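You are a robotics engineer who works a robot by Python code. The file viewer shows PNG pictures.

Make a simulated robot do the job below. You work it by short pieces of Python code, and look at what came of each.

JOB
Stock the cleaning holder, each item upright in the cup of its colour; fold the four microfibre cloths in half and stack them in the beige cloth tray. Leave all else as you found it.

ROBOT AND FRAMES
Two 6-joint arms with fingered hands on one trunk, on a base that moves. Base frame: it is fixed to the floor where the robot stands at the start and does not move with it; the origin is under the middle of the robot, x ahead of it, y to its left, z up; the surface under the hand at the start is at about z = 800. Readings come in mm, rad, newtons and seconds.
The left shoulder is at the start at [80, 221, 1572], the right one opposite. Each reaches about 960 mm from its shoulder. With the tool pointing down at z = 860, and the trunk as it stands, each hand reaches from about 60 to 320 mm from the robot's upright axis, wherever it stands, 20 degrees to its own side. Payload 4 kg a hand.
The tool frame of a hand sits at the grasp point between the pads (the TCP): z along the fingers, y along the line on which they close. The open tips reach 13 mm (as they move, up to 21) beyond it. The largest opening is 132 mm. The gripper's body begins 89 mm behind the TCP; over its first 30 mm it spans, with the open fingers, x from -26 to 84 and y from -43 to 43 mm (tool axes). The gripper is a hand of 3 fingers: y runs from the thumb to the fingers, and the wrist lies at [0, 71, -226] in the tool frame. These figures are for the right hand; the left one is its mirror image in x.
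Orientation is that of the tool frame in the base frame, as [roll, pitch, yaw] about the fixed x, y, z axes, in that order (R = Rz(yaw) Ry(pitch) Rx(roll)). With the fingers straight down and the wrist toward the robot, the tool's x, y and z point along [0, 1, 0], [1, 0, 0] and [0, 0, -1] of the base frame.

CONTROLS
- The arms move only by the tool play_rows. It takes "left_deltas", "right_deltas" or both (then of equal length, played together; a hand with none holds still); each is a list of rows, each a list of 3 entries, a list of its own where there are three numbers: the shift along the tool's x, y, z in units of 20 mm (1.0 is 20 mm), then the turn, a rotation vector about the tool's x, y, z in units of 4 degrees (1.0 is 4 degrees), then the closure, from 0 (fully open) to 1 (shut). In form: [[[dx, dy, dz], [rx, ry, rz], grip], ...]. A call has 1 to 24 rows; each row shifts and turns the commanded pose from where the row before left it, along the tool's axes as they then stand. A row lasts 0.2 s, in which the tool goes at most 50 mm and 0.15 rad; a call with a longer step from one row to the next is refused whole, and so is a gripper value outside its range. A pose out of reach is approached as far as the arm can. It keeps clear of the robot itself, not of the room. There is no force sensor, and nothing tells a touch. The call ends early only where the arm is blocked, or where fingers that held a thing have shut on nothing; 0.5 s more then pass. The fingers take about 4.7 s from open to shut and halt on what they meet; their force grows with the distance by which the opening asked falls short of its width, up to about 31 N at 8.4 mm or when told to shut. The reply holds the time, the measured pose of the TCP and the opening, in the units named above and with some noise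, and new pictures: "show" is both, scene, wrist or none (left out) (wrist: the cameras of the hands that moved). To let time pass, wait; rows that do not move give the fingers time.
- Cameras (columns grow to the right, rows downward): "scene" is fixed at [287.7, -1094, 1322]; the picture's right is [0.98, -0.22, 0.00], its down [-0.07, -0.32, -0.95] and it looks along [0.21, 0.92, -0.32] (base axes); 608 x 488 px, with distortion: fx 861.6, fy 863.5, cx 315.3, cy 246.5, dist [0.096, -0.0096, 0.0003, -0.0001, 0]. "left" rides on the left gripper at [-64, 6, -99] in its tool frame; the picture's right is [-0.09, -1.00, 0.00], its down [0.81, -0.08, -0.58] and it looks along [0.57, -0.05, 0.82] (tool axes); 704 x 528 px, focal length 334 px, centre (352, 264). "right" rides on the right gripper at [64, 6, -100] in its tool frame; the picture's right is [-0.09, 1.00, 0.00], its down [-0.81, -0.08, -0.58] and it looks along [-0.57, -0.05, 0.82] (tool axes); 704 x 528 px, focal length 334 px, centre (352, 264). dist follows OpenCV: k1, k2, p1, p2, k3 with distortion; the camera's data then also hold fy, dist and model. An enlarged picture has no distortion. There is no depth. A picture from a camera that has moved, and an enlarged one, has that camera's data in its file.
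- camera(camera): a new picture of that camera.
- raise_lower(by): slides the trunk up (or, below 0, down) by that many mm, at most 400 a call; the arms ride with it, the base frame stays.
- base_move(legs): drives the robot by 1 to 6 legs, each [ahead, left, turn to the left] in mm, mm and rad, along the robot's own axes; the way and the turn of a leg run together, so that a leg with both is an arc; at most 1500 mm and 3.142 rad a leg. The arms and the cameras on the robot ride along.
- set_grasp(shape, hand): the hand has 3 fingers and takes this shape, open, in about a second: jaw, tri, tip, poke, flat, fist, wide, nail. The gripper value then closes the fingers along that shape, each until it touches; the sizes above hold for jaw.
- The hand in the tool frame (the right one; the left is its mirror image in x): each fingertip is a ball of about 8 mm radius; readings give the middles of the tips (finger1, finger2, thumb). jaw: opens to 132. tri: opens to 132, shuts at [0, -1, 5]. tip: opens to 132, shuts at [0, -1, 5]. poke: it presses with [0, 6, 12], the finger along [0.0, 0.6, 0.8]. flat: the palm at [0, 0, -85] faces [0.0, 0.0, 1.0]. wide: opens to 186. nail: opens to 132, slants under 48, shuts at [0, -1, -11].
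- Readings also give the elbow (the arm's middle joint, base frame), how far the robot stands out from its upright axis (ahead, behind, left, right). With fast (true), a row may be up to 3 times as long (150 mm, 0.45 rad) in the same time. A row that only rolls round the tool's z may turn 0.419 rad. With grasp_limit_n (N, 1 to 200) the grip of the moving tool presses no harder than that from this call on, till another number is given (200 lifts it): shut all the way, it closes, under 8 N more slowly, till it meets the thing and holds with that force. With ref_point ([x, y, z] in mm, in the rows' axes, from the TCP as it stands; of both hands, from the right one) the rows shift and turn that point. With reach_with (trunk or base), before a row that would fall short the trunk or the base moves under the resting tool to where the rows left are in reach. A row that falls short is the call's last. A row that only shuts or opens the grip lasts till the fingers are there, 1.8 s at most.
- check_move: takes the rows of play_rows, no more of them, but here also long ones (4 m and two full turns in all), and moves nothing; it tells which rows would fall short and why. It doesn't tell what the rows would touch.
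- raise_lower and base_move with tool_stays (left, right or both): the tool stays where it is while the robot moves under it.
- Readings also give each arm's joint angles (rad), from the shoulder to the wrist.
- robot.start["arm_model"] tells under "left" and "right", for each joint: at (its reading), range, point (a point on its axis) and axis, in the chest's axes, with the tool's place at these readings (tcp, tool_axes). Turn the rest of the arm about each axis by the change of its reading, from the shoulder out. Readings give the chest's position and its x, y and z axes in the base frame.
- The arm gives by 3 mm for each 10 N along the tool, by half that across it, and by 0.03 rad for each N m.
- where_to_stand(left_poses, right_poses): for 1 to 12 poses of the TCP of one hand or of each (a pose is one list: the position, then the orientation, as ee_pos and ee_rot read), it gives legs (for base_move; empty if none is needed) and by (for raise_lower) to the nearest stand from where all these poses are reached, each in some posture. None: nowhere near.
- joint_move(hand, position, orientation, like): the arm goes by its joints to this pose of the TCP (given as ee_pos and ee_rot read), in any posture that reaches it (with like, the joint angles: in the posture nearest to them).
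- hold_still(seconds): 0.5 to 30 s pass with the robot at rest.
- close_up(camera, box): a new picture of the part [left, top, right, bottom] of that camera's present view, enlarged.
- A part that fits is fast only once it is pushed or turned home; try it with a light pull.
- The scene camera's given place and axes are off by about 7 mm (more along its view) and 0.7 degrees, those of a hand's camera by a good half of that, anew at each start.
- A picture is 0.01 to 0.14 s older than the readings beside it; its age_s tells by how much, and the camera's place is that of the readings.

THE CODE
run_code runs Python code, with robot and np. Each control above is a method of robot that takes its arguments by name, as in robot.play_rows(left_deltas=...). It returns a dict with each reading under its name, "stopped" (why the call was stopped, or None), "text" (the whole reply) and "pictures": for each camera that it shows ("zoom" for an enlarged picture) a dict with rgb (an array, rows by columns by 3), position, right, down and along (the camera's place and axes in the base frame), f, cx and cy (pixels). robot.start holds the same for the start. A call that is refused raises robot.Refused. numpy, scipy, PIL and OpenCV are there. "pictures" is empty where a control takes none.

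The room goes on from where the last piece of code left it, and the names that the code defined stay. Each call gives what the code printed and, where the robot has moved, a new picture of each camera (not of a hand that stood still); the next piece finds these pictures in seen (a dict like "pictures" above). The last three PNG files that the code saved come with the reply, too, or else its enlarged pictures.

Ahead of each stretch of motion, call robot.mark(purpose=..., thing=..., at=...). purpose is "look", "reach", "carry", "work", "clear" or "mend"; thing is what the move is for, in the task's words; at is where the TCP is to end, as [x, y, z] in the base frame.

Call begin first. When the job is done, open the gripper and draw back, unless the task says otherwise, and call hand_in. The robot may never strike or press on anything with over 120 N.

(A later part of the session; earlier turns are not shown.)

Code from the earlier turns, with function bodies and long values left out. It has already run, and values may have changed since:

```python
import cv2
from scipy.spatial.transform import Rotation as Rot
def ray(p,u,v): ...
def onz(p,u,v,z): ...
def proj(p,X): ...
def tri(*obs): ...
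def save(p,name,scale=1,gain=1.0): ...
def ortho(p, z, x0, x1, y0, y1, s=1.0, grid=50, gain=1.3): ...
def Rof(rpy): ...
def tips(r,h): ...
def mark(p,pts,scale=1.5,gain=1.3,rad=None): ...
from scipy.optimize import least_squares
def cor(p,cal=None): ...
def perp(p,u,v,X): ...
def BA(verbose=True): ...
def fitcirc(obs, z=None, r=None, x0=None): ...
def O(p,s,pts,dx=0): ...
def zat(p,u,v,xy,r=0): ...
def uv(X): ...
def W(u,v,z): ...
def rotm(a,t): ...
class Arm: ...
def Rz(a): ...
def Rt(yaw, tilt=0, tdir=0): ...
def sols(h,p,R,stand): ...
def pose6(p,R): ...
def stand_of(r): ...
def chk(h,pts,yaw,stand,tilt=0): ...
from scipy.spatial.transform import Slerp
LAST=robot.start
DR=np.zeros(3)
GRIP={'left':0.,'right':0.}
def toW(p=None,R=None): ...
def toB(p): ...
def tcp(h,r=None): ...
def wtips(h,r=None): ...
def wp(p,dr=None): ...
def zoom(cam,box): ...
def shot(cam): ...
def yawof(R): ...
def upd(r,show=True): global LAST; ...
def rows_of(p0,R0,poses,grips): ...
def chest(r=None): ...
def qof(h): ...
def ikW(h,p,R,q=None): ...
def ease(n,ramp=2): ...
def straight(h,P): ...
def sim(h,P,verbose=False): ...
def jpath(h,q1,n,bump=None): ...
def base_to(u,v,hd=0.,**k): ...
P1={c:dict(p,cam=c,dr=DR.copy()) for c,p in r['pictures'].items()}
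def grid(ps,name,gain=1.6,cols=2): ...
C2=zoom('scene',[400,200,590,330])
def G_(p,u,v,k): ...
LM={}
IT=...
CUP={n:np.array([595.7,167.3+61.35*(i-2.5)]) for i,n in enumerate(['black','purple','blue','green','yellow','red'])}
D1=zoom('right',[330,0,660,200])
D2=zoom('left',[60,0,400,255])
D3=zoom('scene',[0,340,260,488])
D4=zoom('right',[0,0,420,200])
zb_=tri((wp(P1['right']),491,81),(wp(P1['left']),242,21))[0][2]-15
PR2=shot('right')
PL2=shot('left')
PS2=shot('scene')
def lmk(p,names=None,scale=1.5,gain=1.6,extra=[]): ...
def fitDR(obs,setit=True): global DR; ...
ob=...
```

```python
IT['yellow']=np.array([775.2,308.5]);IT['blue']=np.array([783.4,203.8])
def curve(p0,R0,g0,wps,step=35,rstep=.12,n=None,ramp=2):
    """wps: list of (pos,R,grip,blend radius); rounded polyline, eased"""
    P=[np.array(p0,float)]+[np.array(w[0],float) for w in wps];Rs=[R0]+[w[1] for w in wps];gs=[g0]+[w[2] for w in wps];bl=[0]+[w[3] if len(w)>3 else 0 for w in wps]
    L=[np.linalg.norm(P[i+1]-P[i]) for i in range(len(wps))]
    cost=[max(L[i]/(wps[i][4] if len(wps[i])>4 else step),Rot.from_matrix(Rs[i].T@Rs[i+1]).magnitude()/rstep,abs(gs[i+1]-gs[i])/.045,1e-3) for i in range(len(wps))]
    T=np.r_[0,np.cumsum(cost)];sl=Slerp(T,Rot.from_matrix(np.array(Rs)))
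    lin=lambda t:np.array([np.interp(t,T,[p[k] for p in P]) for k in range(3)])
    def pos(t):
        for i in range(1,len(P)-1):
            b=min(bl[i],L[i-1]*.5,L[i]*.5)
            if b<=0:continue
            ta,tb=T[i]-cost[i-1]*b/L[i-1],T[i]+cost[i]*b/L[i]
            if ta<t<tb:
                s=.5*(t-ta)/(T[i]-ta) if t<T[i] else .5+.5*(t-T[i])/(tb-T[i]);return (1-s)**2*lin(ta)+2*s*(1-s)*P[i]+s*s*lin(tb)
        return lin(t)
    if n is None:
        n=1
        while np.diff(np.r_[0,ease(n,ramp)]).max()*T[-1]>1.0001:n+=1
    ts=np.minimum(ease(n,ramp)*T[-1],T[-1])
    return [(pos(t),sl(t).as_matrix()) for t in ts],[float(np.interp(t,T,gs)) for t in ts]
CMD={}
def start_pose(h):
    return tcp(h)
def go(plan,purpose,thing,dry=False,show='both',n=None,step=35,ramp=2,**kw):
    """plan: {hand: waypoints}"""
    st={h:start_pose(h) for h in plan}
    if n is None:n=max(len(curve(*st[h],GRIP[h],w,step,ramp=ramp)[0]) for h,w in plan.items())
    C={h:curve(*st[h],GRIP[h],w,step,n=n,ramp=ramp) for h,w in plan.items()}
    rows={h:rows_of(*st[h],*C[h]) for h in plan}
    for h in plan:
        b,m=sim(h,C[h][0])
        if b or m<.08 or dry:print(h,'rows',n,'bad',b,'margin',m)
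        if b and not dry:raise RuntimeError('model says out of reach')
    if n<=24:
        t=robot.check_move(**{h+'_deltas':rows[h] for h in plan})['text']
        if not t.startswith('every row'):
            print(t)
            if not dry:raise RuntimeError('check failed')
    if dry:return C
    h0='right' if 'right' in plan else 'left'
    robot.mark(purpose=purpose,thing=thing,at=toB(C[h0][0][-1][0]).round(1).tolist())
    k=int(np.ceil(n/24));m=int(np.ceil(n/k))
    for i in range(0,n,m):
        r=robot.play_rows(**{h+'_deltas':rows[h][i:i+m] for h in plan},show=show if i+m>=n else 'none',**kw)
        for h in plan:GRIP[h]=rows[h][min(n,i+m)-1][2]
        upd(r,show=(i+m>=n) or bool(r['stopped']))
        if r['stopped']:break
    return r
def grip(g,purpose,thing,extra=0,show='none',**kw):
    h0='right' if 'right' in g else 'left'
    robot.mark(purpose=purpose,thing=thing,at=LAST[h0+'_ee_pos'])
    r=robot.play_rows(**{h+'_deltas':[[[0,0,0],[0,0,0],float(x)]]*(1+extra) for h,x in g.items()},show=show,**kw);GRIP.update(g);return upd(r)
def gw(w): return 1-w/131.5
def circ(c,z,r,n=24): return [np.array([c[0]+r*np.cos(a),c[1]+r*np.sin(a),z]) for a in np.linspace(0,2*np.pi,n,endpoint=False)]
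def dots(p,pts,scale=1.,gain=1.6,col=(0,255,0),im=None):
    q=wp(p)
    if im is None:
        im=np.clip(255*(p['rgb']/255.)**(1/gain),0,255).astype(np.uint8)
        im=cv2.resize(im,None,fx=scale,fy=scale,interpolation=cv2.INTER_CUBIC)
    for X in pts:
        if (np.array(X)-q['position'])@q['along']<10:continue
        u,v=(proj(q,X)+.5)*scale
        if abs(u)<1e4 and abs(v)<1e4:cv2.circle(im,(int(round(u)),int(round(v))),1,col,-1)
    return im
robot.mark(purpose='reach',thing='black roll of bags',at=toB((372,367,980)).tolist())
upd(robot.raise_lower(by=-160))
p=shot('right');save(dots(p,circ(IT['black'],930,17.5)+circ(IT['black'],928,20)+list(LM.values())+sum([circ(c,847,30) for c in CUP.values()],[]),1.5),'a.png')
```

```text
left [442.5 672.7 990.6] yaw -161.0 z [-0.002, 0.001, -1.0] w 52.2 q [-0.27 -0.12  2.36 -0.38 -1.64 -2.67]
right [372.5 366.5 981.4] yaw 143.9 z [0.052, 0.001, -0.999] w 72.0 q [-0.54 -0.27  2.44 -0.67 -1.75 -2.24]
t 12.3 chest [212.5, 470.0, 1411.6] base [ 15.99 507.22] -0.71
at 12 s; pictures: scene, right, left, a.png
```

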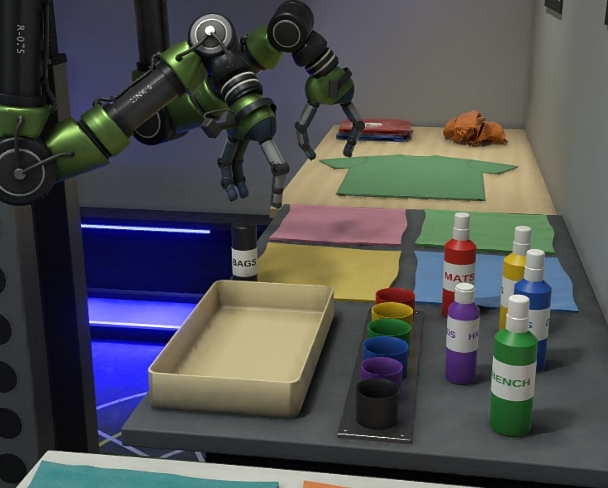

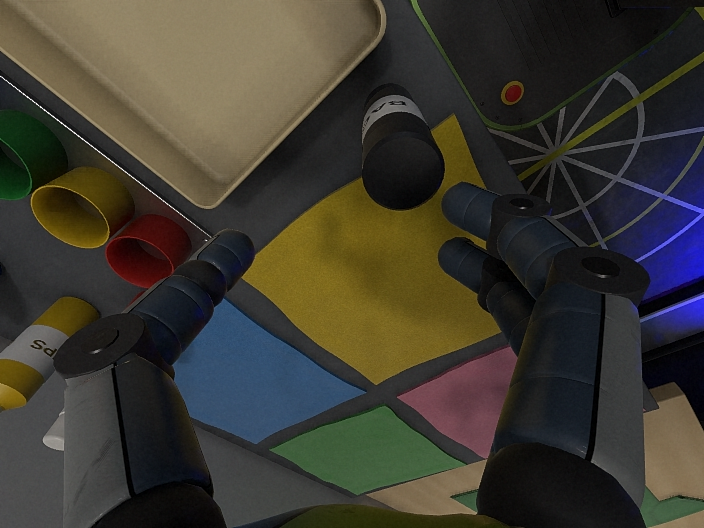

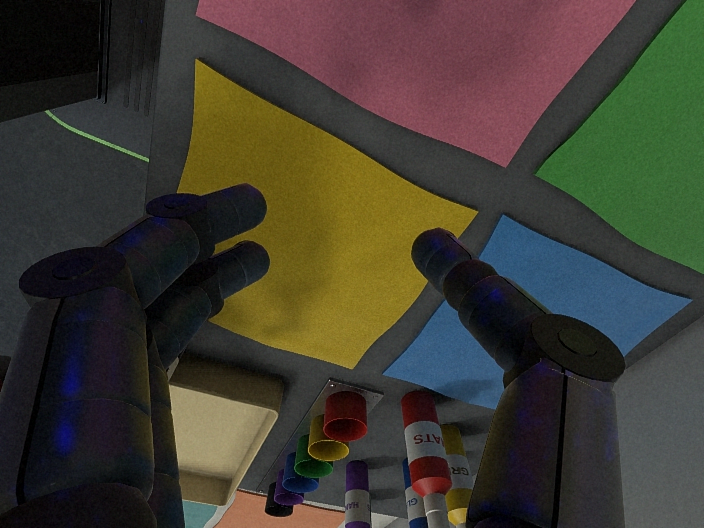

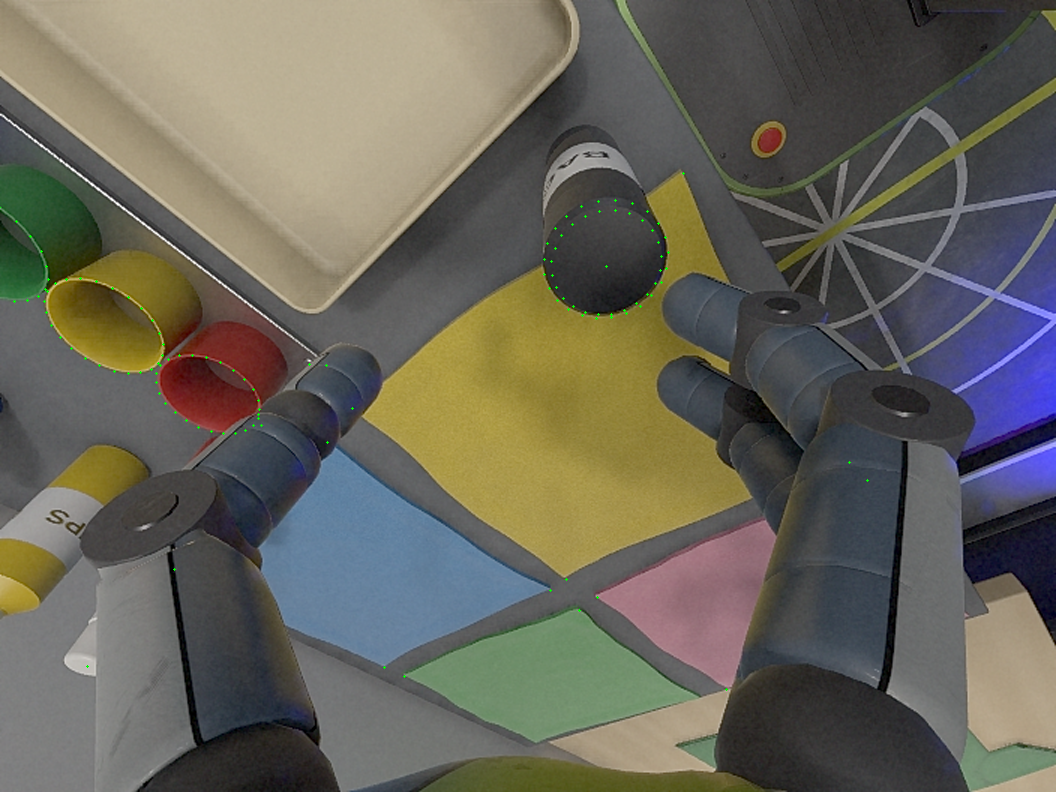

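```python
def over(c,z,yaw,off=1.2):
    R=Rt(yaw);return np.array([c[0],c[1],z])-off*R[:,1],R
g=GRIP['right']
go({'right':[(*over(IT['black'],955,147,.9),g,12),(*over(IT['black'],910,147,.9),gw(58),0,22)]},'reach','black roll of bags',show='none')
grip({'right':1.},'reach','black roll of bags',grasp_limit_n=14)
print(LAST['right_fingertips'])
def around(cam,X,rad):
    p=shot(cam);q=wp(p);u,v=proj(q,X);s=rad*q['f']/((np.array(X)-q['position'])@q['along']);H,Wd=p['rgb'].shape[:2]
    return zoom(cam,[max(0,u-s*1.25),max(0,v-s),min(Wd,u+s*1.25),min(H,v+s)])
z=around('scene',(348,377,910),70);save(dots(z,circ(IT['black'],928,20)+circ(IT['black'],860,20),1.3),'a.png')
```

```text
left [442.1 672.6 989.9] yaw -161.0 z [-0.002, 0.001, -1.0] w 52.2 q [-0.27 -0.12  2.36 -0.38 -1.63 -2.67]
right [348.4 376.9 908.8] yaw 146.8 z [-0.001, -0.002, -1.0] w 58.2 q [-0.6  -0.37  2.31 -0.63 -1.61 -2.11]
t 14.1 chest [212.0, 470.2, 1411.6] base [ 15.99 507.22] -0.71
left [442.2 672.6 989.8] yaw -161.0 z [-0.002, 0.001, -1.0] w 52.2 q [-0.27 -0.12  2.36 -0.38 -1.63 -2.67]
right [348.4 376.5 908.4] yaw 146.8 z [-0.001, -0.002, -1.0] w 33.9 q [-0.6  -0.37  2.31 -0.63 -1.6  -2.11]
t 16.0 chest [212.0, 470.1, 1411.6] base [ 15.99 507.22] -0.71
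[[12.6, 24.5, 4.4], [-11.9, 23.9, 4.3], [0.0, -24.9, 3.6]]
at 16 s; pictures: scene, right, a.png
```

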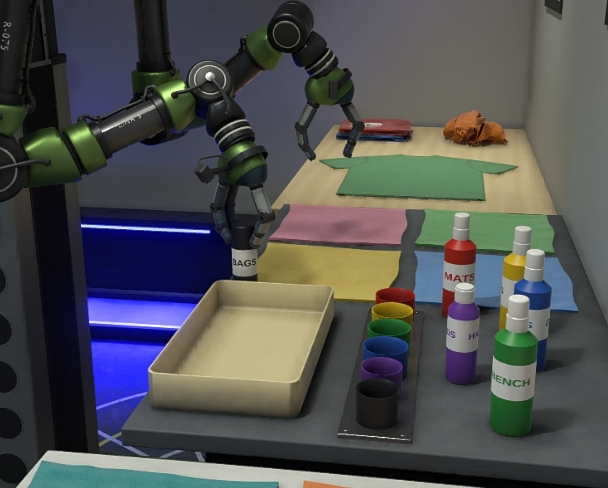

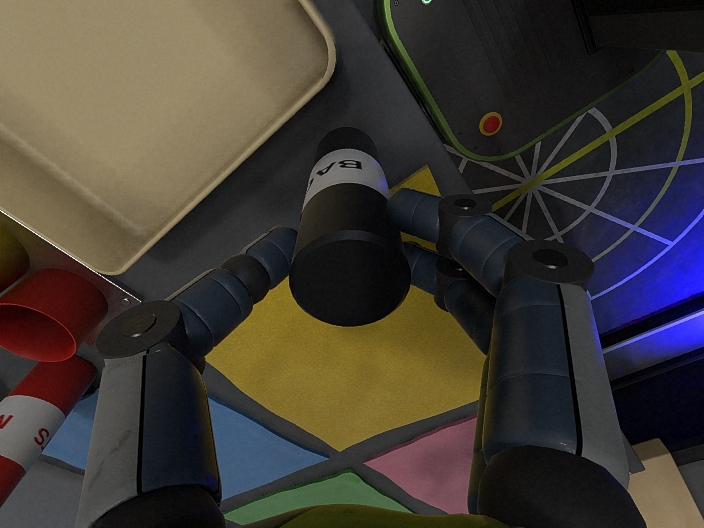

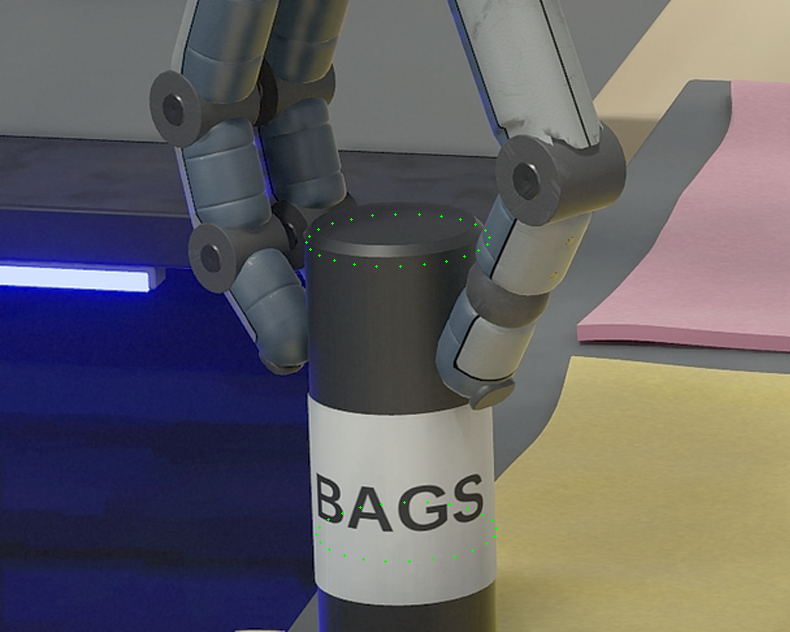

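```python
go({'right':[(*over((352,377),986,147,.9),1,20),(*over(CUP['black'],986,125,.9),1,15),(*over(CUP['black'],963,125,.9),1,0,20)]},'carry','black roll of bags',show='none')
def cupview(n,r,hb,rc):
    p,R=tcp('right');c=p+R[:,1]*1.2;zb=p[2]-hb
    z=around('scene',(*CUP[n],zb+25),75);a=dots(z,circ(c,zb+2,r),1,1.5);a=dots(z,circ(CUP[n],847,rc),1,col=(255,0,255),im=a)
    z=around('right',(*CUP[n],850),60);b=dots(z,circ(c,zb+2,r),1,2);b=dots(z,circ(CUP[n],847,rc),1,col=(255,0,255),im=b)
    grid([a,b],'a.png',1)
cupview('black',20,108.4,26)
```

```text
left [442.2 672.  989.9] yaw -161.0 z [-0.002, 0.002, -1.0] w 52.2 q [-0.27 -0.12  2.36 -0.38 -1.63 -2.67]
right [597.3  13.6 962.7] yaw 125.2 z [0.001, 0.002, -1.0] w 33.9 q [ 0.42  0.4   1.6  -0.33 -1.38 -2.67]
t 20.9 chest [213.1, 468.7, 1411.6] base [ 15.99 507.22] -0.71
at 21 s; pictures: scene, right, a.png
```

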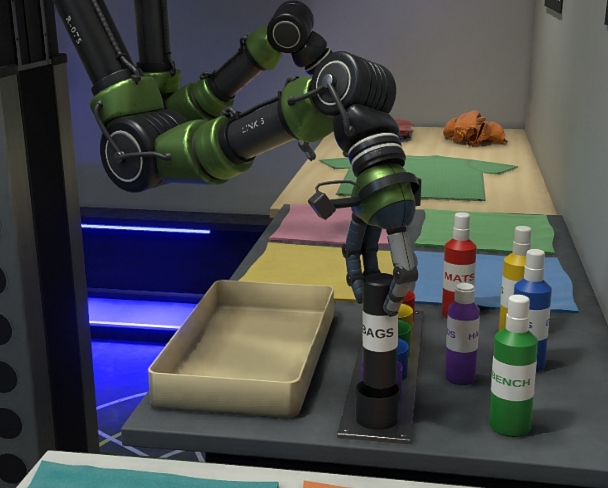

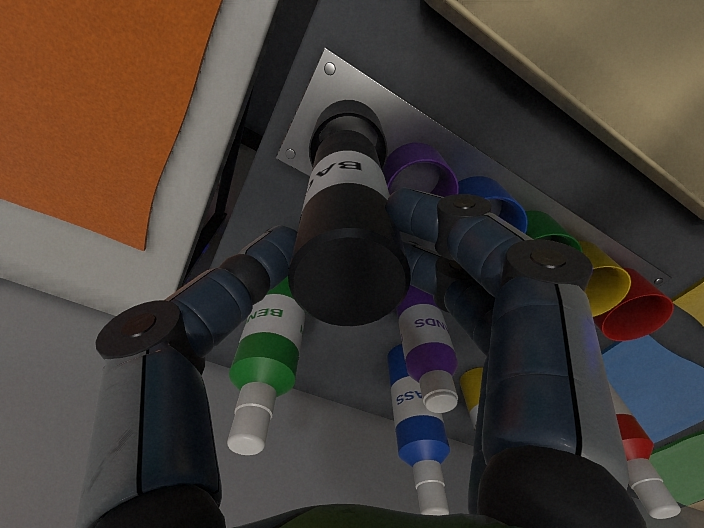

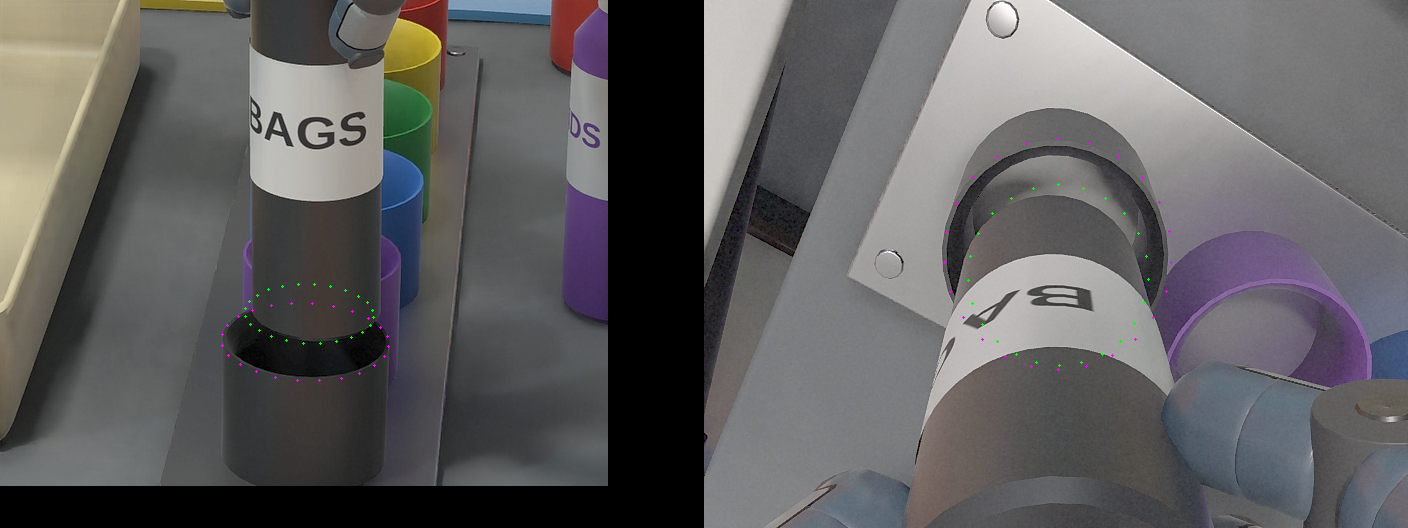

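```python
p,R=tcp('right');c=p+[-2.2,-.5,0]
go({'right':[(np.r_[c[:2],952],R,1,3,12),(np.r_[c[:2],914.6],R,1,0,14)]},'carry','black roll of bags',show='none')
grip({'right':gw(56)},'clear','black roll of bags',show='none')
z=around('scene',(*CUP['black'],870),90);save(z,'a.png',1.2,1.5)
```

```text
left [442.2 672.  989.9] yaw -161.0 z [-0.002, 0.002, -1.0] w 52.2 q [-0.27 -0.12  2.36 -0.38 -1.63 -2.67]
right [595.1  13.8 915.1] yaw 125.2 z [-0.001, 0.001, -1.0] w 33.9 q [ 0.43  0.36  1.52 -0.34 -1.27 -2.62]
t 22.6 chest [213.1, 468.7, 1411.6] base [ 15.99 507.22] -0.71
left [442.2 672.  989.9] yaw -161.0 z [-0.002, 0.002, -1.0] w 52.2 q [-0.27 -0.12  2.36 -0.38 -1.63 -2.67]
right [595.2  13.8 915.6] yaw 125.2 z [0.001, 0.002, -1.0] w 55.7 q [ 0.43  0.36  1.52 -0.34 -1.27 -2.62]
t 23.8 chest [213.0, 468.8, 1411.6] base [ 15.99 507.22] -0.71
at 24 s; pictures: scene, right, a.png
```

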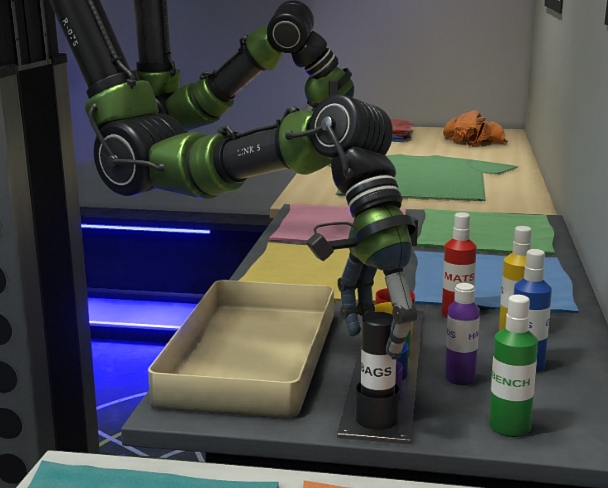

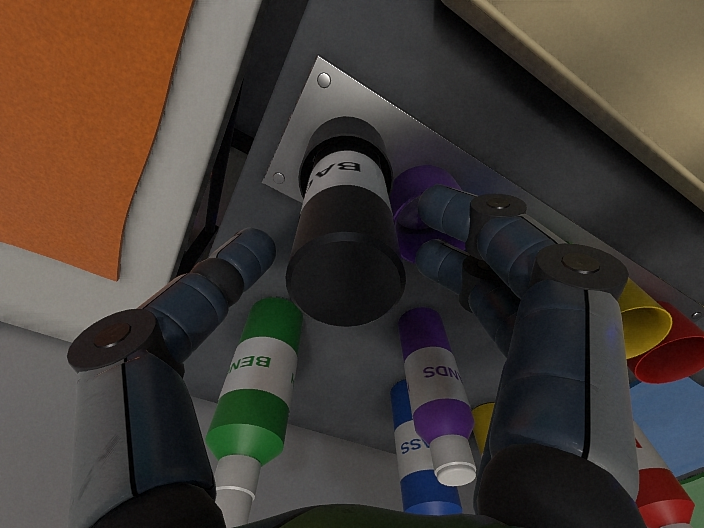

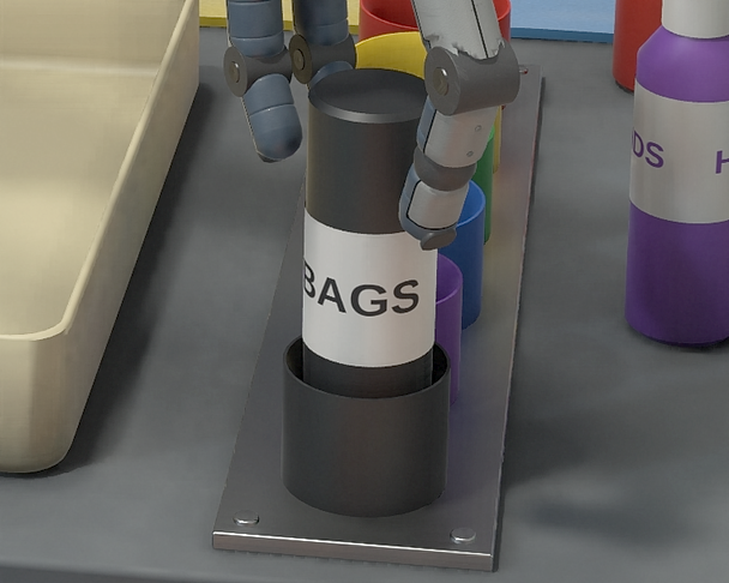

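```python
def leave_reach(n,zg,yaw,w,zc,off):
    p,R=tcp('right');g=GRIP['right']
    go({'right':[(np.r_[p[:2],zc],R,g,14,28),(*over(IT[n],zc,yaw,off),gw(w),14),(*over(IT[n],zg,yaw,off),gw(w),0,22)]},'reach',n+' bottle',show='none')
def itemview(n,z,r):
    a=dots(around('scene',(*IT[n],z-20),65),circ(IT[n],z,r)+list(wtips('right')),1,1.3)
    b=dots(around('right',(*IT[n],z),45),circ(IT[n],z,r),1,1.6);grid([a,b],'a.png',1)
leave_reach('purple',897,135,58,975,.9)
itemview('purple',929,12.5)
```

```text
left [442.1 672.3 989.9] yaw -160.8 z [-0.002, 0.001, -1.0] w 52.2 q [-0.27 -0.12  2.36 -0.38 -1.63 -2.67]
right [695.1 145.7 896.9] yaw 134.8 z [0.003, 0.0, -1.0] w 57.3 q [ 0.15  0.5   1.25 -0.42 -1.18 -2.47]
t 27.0 chest [213.5, 469.0, 1411.6] base [ 15.99 507.22] -0.71
at 27 s; pictures: scene, right, a.png
```

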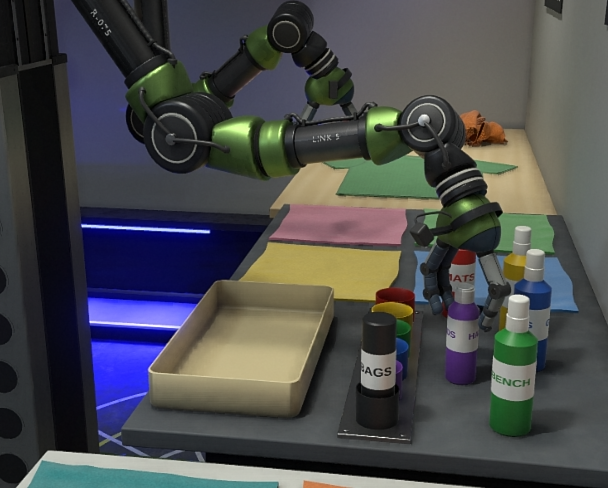

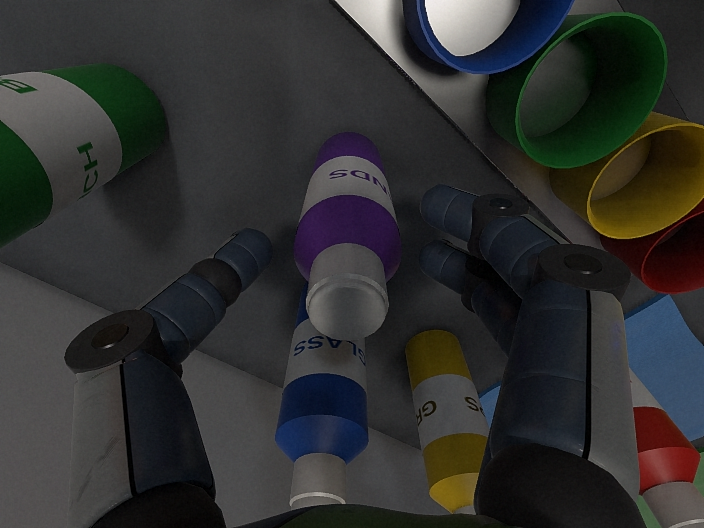

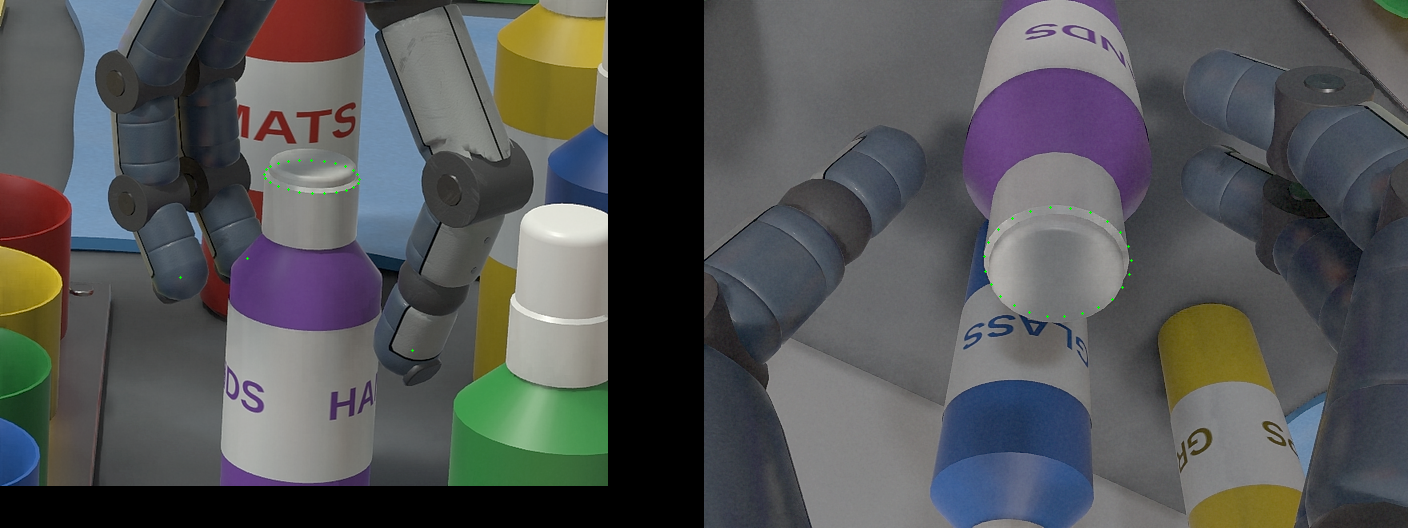

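```python
def grip_carry(n,yaw,via,off,r,rc):
    global HB
    grip({'right':1.},'reach',n+' bottle',grasp_limit_n=14)
    w=LAST['right_gripper_width'];print(LAST['right_fingertips'])
    assert 10<w<42,'not held'
    p,R=tcp('right');HB=p[2]-800;y0=yawof(R)
    go({'right':[(np.r_[p[:2],HB+868],R,1,25,28)]+[(*over(c,HB+868,yaw,off),1,30) for c in via]+[(*over(CUP[n],HB+868,yaw,off),1,10),(*over(CUP[n],HB+855,yaw,off),1,0,15)]},'carry',n+' bottle',show='none')
    cupview(n,r,HB,rc)
grip_carry('purple',132,[(655,85)],.9,20.3,26)
```

```text
left [442.2 672.3 989.9] yaw -161.0 z [-0.002, 0.001, -1.0] w 52.2 q [-0.27 -0.12  2.36 -0.38 -1.63 -2.67]
right [695.2 145.8 897. ] yaw 134.9 z [0.003, 0.0, -1.0] w 34.2 q [ 0.15  0.5   1.25 -0.42 -1.18 -2.47]
t 28.7 chest [213.6, 469.0, 1411.6] base [ 15.99 507.22] -0.71
[[11.8, 23.4, 5.1], [-11.3, 23.5, 4.5], [-0.8, -25.3, 3.3]]
left [442.2 672.1 989.9] yaw -160.8 z [-0.002, 0.001, -1.0] w 52.2 q [-0.27 -0.12  2.36 -0.38 -1.63 -2.67]
right [596.2  74.5 952.5] yaw 132.4 z [-0.002, -0.001, -1.0] w 33.3 q [ 0.33  0.32  1.69 -0.32 -1.38 -2.69]
t 31.3 chest [213.2, 468.9, 1411.6] base [ 15.99 507.22] -0.71
at 31 s; pictures: scene, right, a.png
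```

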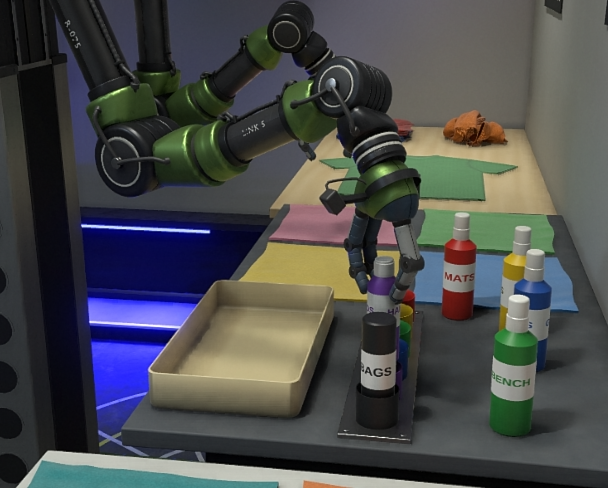

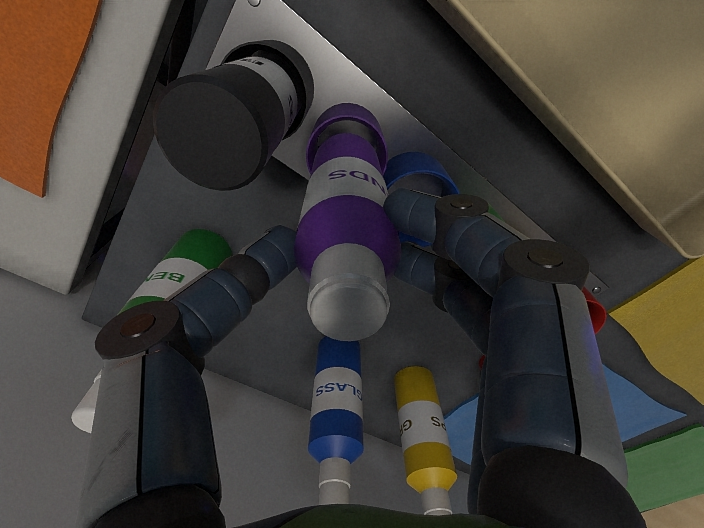

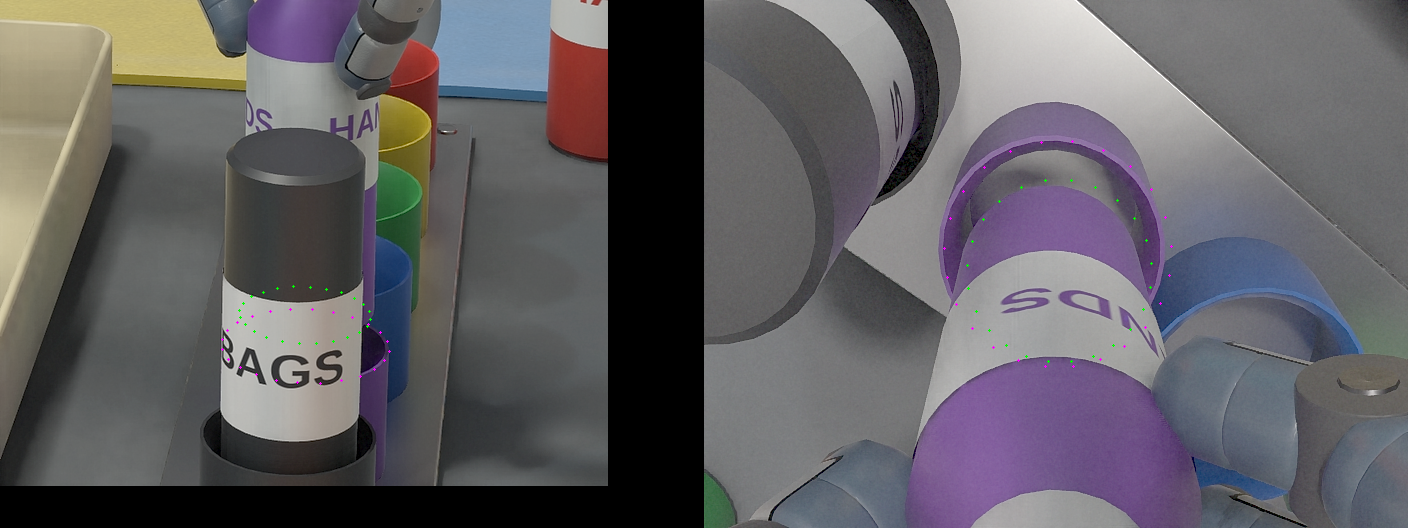

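```python
def seat(n,d,w):
    p,R=tcp('right');c=p[:2]+d
    r=go({'right':[(np.r_[c,HB+845],R,1,3,12),(np.r_[c,HB+806.2],R,1,0,14)]},'carry',n+' bottle',show='none')
    assert not r['stopped'] and tcp('right')[0][2]<HB+808.5
    grip({'right':gw(w)},'clear',n+' bottle',show='none')
seat('purple',[-1.6,-1.2],54)
leave_reach('green',941,128,44,994,1.4)
itemview('green',945,12.8)
```

```text
left [442.2 672.1 989.9] yaw -161.0 z [-0.002, 0.001, -1.0] w 52.2 q [-0.27 -0.12  2.36 -0.38 -1.63 -2.67]
right [595.1  73.1 903. ] yaw 132.4 z [-0.0, -0.003, -1.0] w 33.3 q [ 0.33  0.28  1.59 -0.33 -1.25 -2.65]
t 33.1 chest [213.1, 468.9, 1411.6] base [ 15.99 507.22] -0.71
left [442.2 672.2 989.9] yaw -161.0 z [-0.002, 0.001, -1.0] w 52.2 q [-0.27 -0.12  2.36 -0.38 -1.63 -2.67]
right [595.   72.8 903.2] yaw 132.4 z [-0.002, -0.001, -1.0] w 53.8 q [ 0.33  0.28  1.59 -0.32 -1.25 -2.65]
t 34.2 chest [213.0, 469.1, 1411.6] base [ 15.99 507.22] -0.71
left [442.3 672.  989.9] yaw -161.0 z [-0.002, 0.002, -1.0] w 52.2 q [-0.27 -0.12  2.36 -0.38 -1.63 -2.67]
right [753.7  29.3 940.3] yaw 127.7 z [0.001, -0.001, -1.0] w 45.4 q [ 0.3   0.83  0.81 -0.43 -1.06 -2.44]
t 37.3 chest [213.8, 468.5, 1411.6] base [ 15.99 507.22] -0.71
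at 37 s; pictures: scene, right, a.png
```

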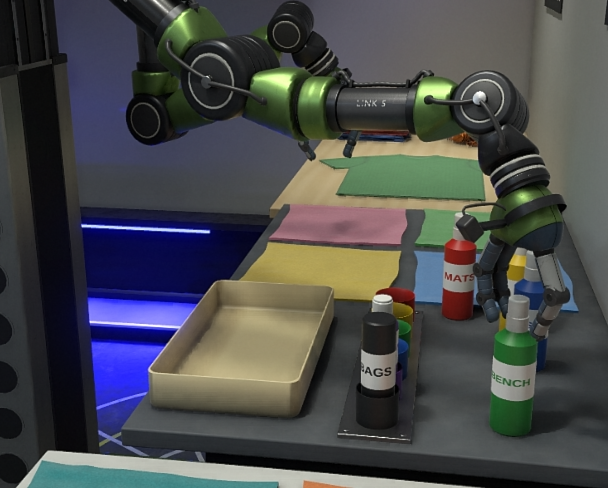

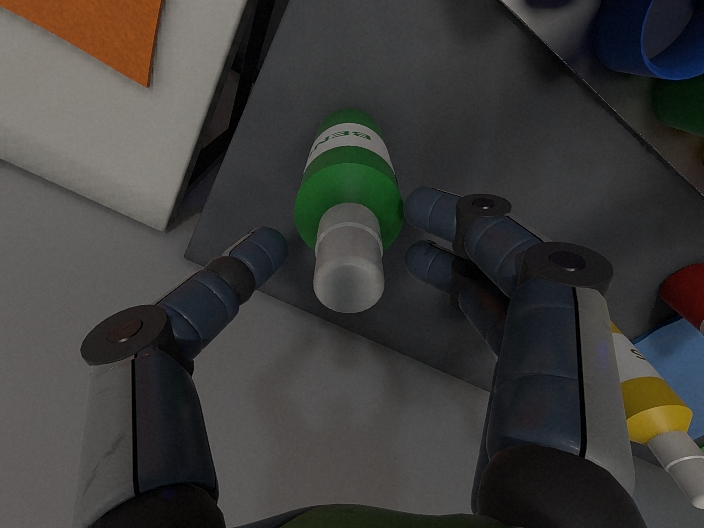

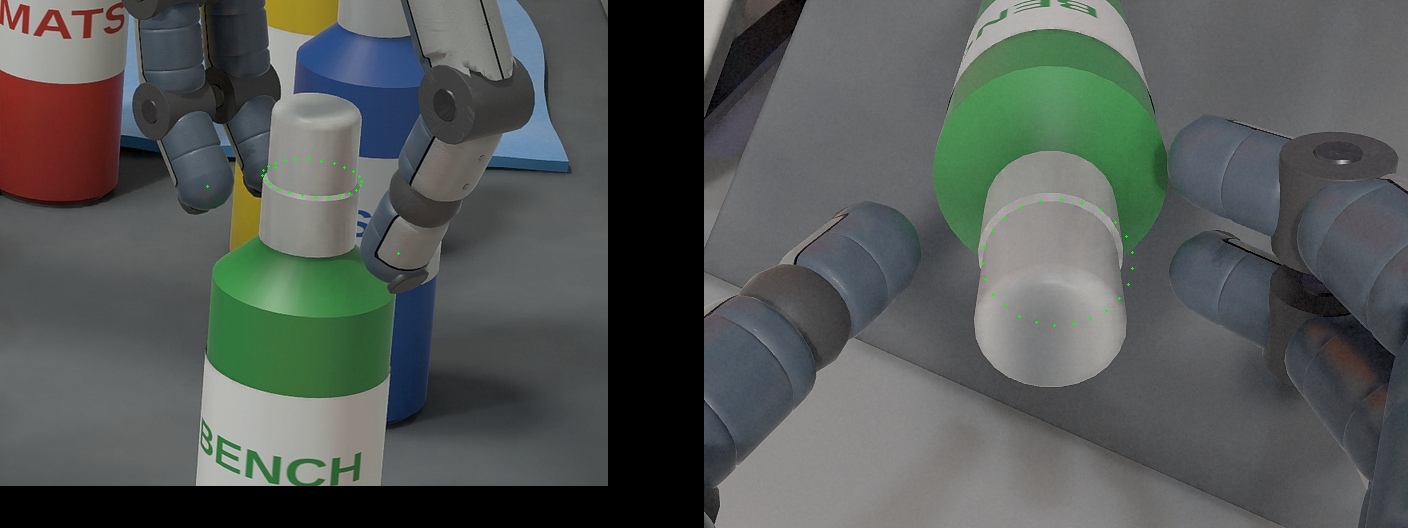

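```python
grip_carry('green',145,[(650,185)],1.4,24.4,30)
```

```text
left [442.3 672.  989.9] yaw -160.8 z [-0.002, 0.002, -1.0] w 52.2 q [-0.27 -0.12  2.36 -0.38 -1.63 -2.67]
right [753.6  29.1 940.1] yaw 127.7 z [-0.0, 0.0, -1.0] w 17.9 q [ 0.3   0.83  0.81 -0.43 -1.06 -2.44]
t 39.5 chest [213.8, 468.4, 1411.6] base [ 15.99 507.22] -0.71
[[12.1, 15.3, 5.4], [-11.8, 16.0, 5.3], [-0.7, -17.4, 4.2]]
left [442.1 672.4 989.9] yaw -161.0 z [-0.002, 0.001, -1.0] w 52.2 q [-0.27 -0.12  2.36 -0.38 -1.63 -2.67]
right [595.8 197.3 995.8] yaw 145.0 z [0.004, -0.0, -1.0] w 16.6 q [ 0.1   0.28  1.89 -0.31 -1.53 -2.73]
t 42.9 chest [213.2, 469.2, 1411.6] base [ 15.99 507.22] -0.71
at 43 s; pictures: scene, right, a.png
```

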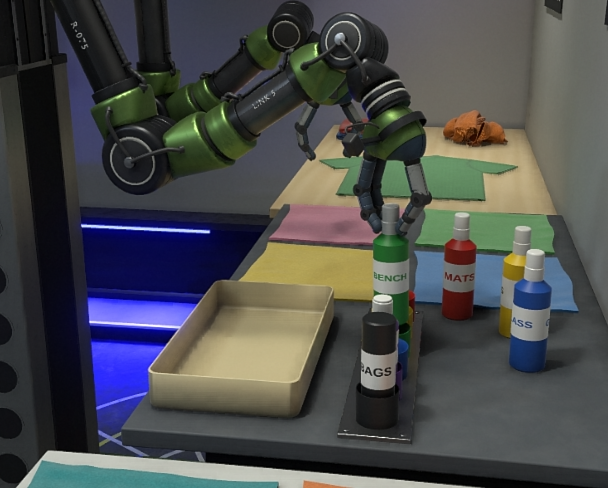

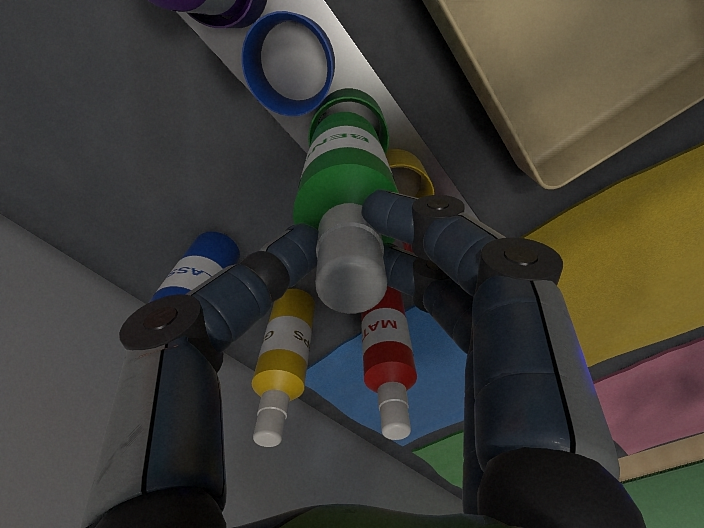

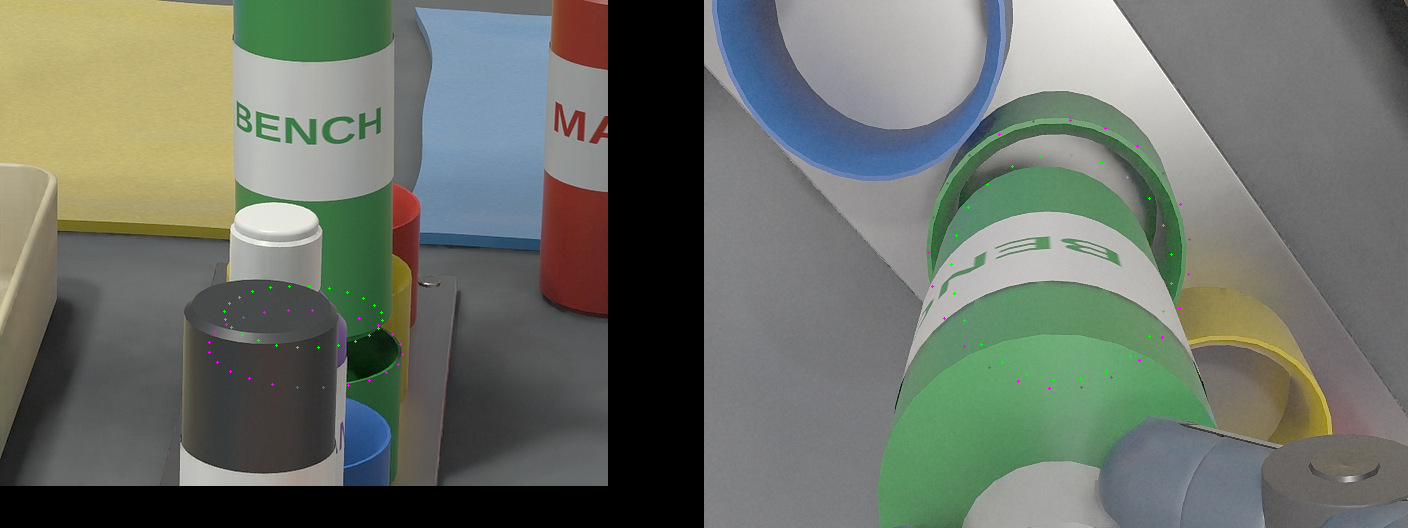

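```python
seat('green',[-1.9,-1.3],42)
leave_reach('blue',941,140,44,998,1.4)
itemview('blue',945,12.8)
```

```text
left [442.2 672.4 989.8] yaw -161.0 z [-0.002, 0.001, -1.0] w 52.2 q [-0.27 -0.12  2.36 -0.38 -1.63 -2.67]
right [594.4 195.9 946.4] yaw 145.0 z [0.004, -0.0, -1.0] w 17.0 q [ 0.1   0.22  1.81 -0.32 -1.4  -2.69]
t 45.0 chest [213.2, 469.3, 1411.6] base [ 15.99 507.22] -0.71
left [442.1 672.5 989.8] yaw -161.0 z [-0.002, 0.001, -1.0] w 52.2 q [-0.27 -0.12  2.36 -0.38 -1.63 -2.67]
right [593.5 195.5 945.5] yaw 145.0 z [0.004, -0.0, -1.0] w 42.2 q [ 0.1   0.22  1.81 -0.32 -1.4  -2.69]
t 46.2 chest [213.0, 469.5, 1411.6] base [ 15.99 507.22] -0.71
left [442.2 672.5 989.8] yaw -160.8 z [-0.002, 0.001, -1.0] w 52.2 q [-0.27 -0.12  2.36 -0.38 -1.63 -2.67]
right [785.1 203.7 940. ] yaw 140.0 z [-0.004, 0.004, -1.0] w 43.8 q [ 0.05  0.78  0.89 -0.44 -1.12 -2.42]
t 49.3 chest [214.1, 469.0, 1411.6] base [ 15.99 507.22] -0.71
at 49 s; pictures: scene, right, a.png
```

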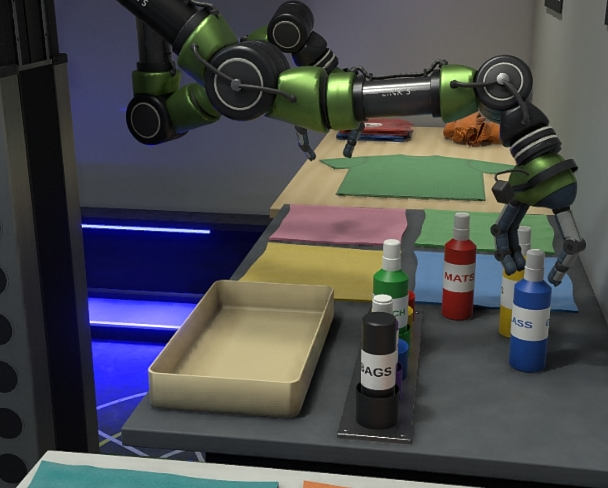

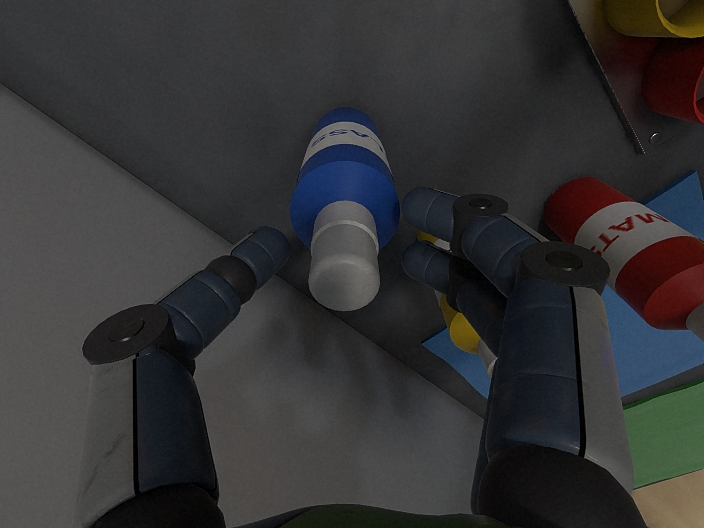

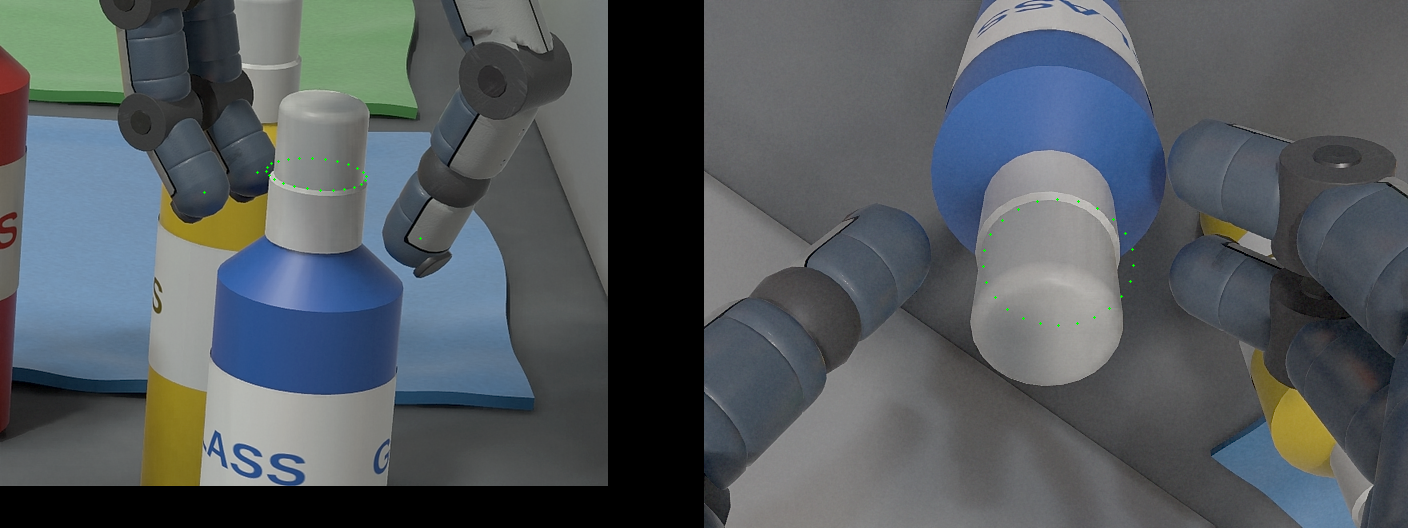

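```python
grip_carry('blue',145,[(685,136)],1.4,24.4,30)
```

```text
left [442.2 672.5 989.9] yaw -161.0 z [-0.002, 0.001, -1.0] w 52.2 q [-0.27 -0.12  2.36 -0.38 -1.63 -2.67]
right [785.3 203.7 940.3] yaw 140.0 z [-0.003, 0.002, -1.0] w 16.6 q [ 0.04  0.78  0.89 -0.44 -1.11 -2.42]
t 51.6 chest [214.0, 469.1, 1411.6] base [ 15.99 507.22] -0.71
[[12.1, 15.7, 4.8], [-11.4, 13.1, 4.7], [-0.5, -18.1, 3.9]]
left [442.2 672.2 989.9] yaw -160.8 z [-0.002, 0.001, -1.0] w 52.2 q [-0.27 -0.12  2.36 -0.38 -1.63 -2.67]
right [595.9 135.3 995.1] yaw 145.0 z [0.0, -0.003, -1.0] w 17.0 q [ 0.23  0.3   1.85 -0.23 -1.49 -2.84]
t 54.6 chest [213.2, 469.0, 1411.6] base [ 15.99 507.22] -0.71
at 55 s; pictures: scene, right, a.png
```

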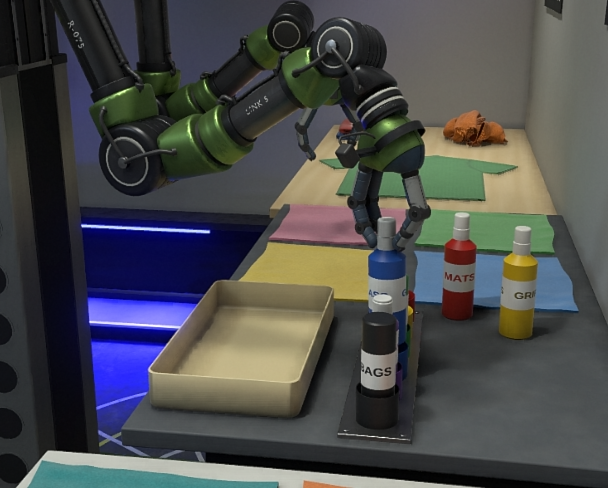

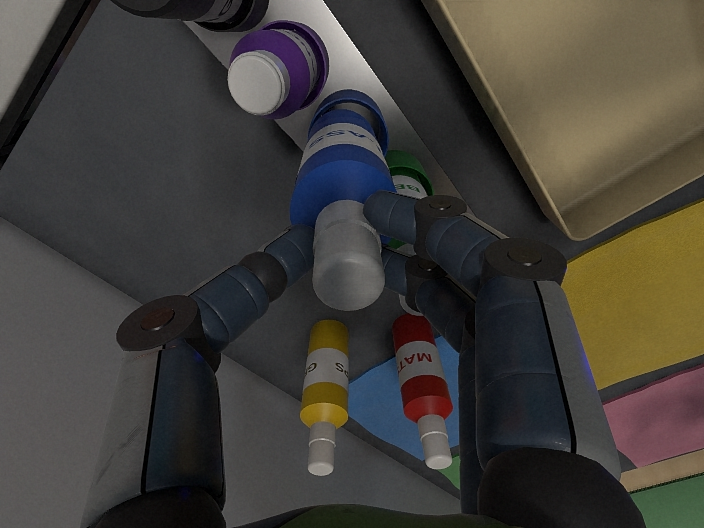

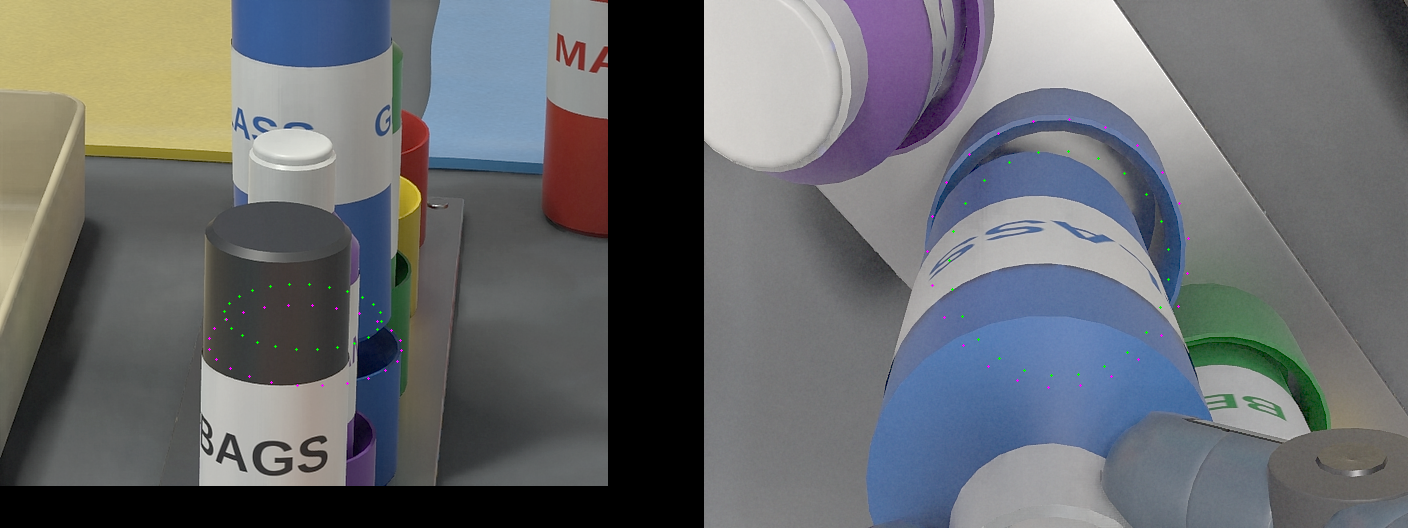

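```python
seat('blue',[-2.4,1.2],40)
leave_reach('yellow',941,150,44,998,.6)
itemview('yellow',945,12.8)
```

```text
left [442.3 672.2 989.9] yaw -161.0 z [-0.002, 0.001, -1.0] w 52.2 q [-0.27 -0.12  2.36 -0.38 -1.63 -2.67]
right [594.2 136.3 946.7] yaw 145.0 z [0.0, -0.003, -1.0] w 17.0 q [ 0.23  0.25  1.78 -0.24 -1.36 -2.81]
t 56.3 chest [213.2, 469.0, 1411.6] base [ 15.99 507.22] -0.71
left [442.1 672.3 989.8] yaw -161.0 z [-0.002, 0.001, -1.0] w 52.2 q [-0.27 -0.12  2.36 -0.38 -1.63 -2.67]
right [594.1 136.6 946.8] yaw 145.0 z [0.0, -0.003, -1.0] w 41.3 q [ 0.23  0.25  1.78 -0.24 -1.36 -2.81]
t 57.4 chest [213.0, 469.3, 1411.6] base [ 15.99 507.22] -0.71
left [442.1 672.8 989.8] yaw -160.8 z [-0.002, 0.001, -1.0] w 52.2 q [-0.27 -0.12  2.36 -0.38 -1.63 -2.67]
right [775.4 309.2 941.3] yaw 150.1 z [0.001, 0.004, -1.0] w 44.5 q [-0.11  0.72  1.   -0.41 -1.15 -2.47]
t 60.7 chest [214.2, 469.5, 1411.6] base [ 15.99 507.22] -0.71
at 61 s; pictures: scene, right, a.png
```

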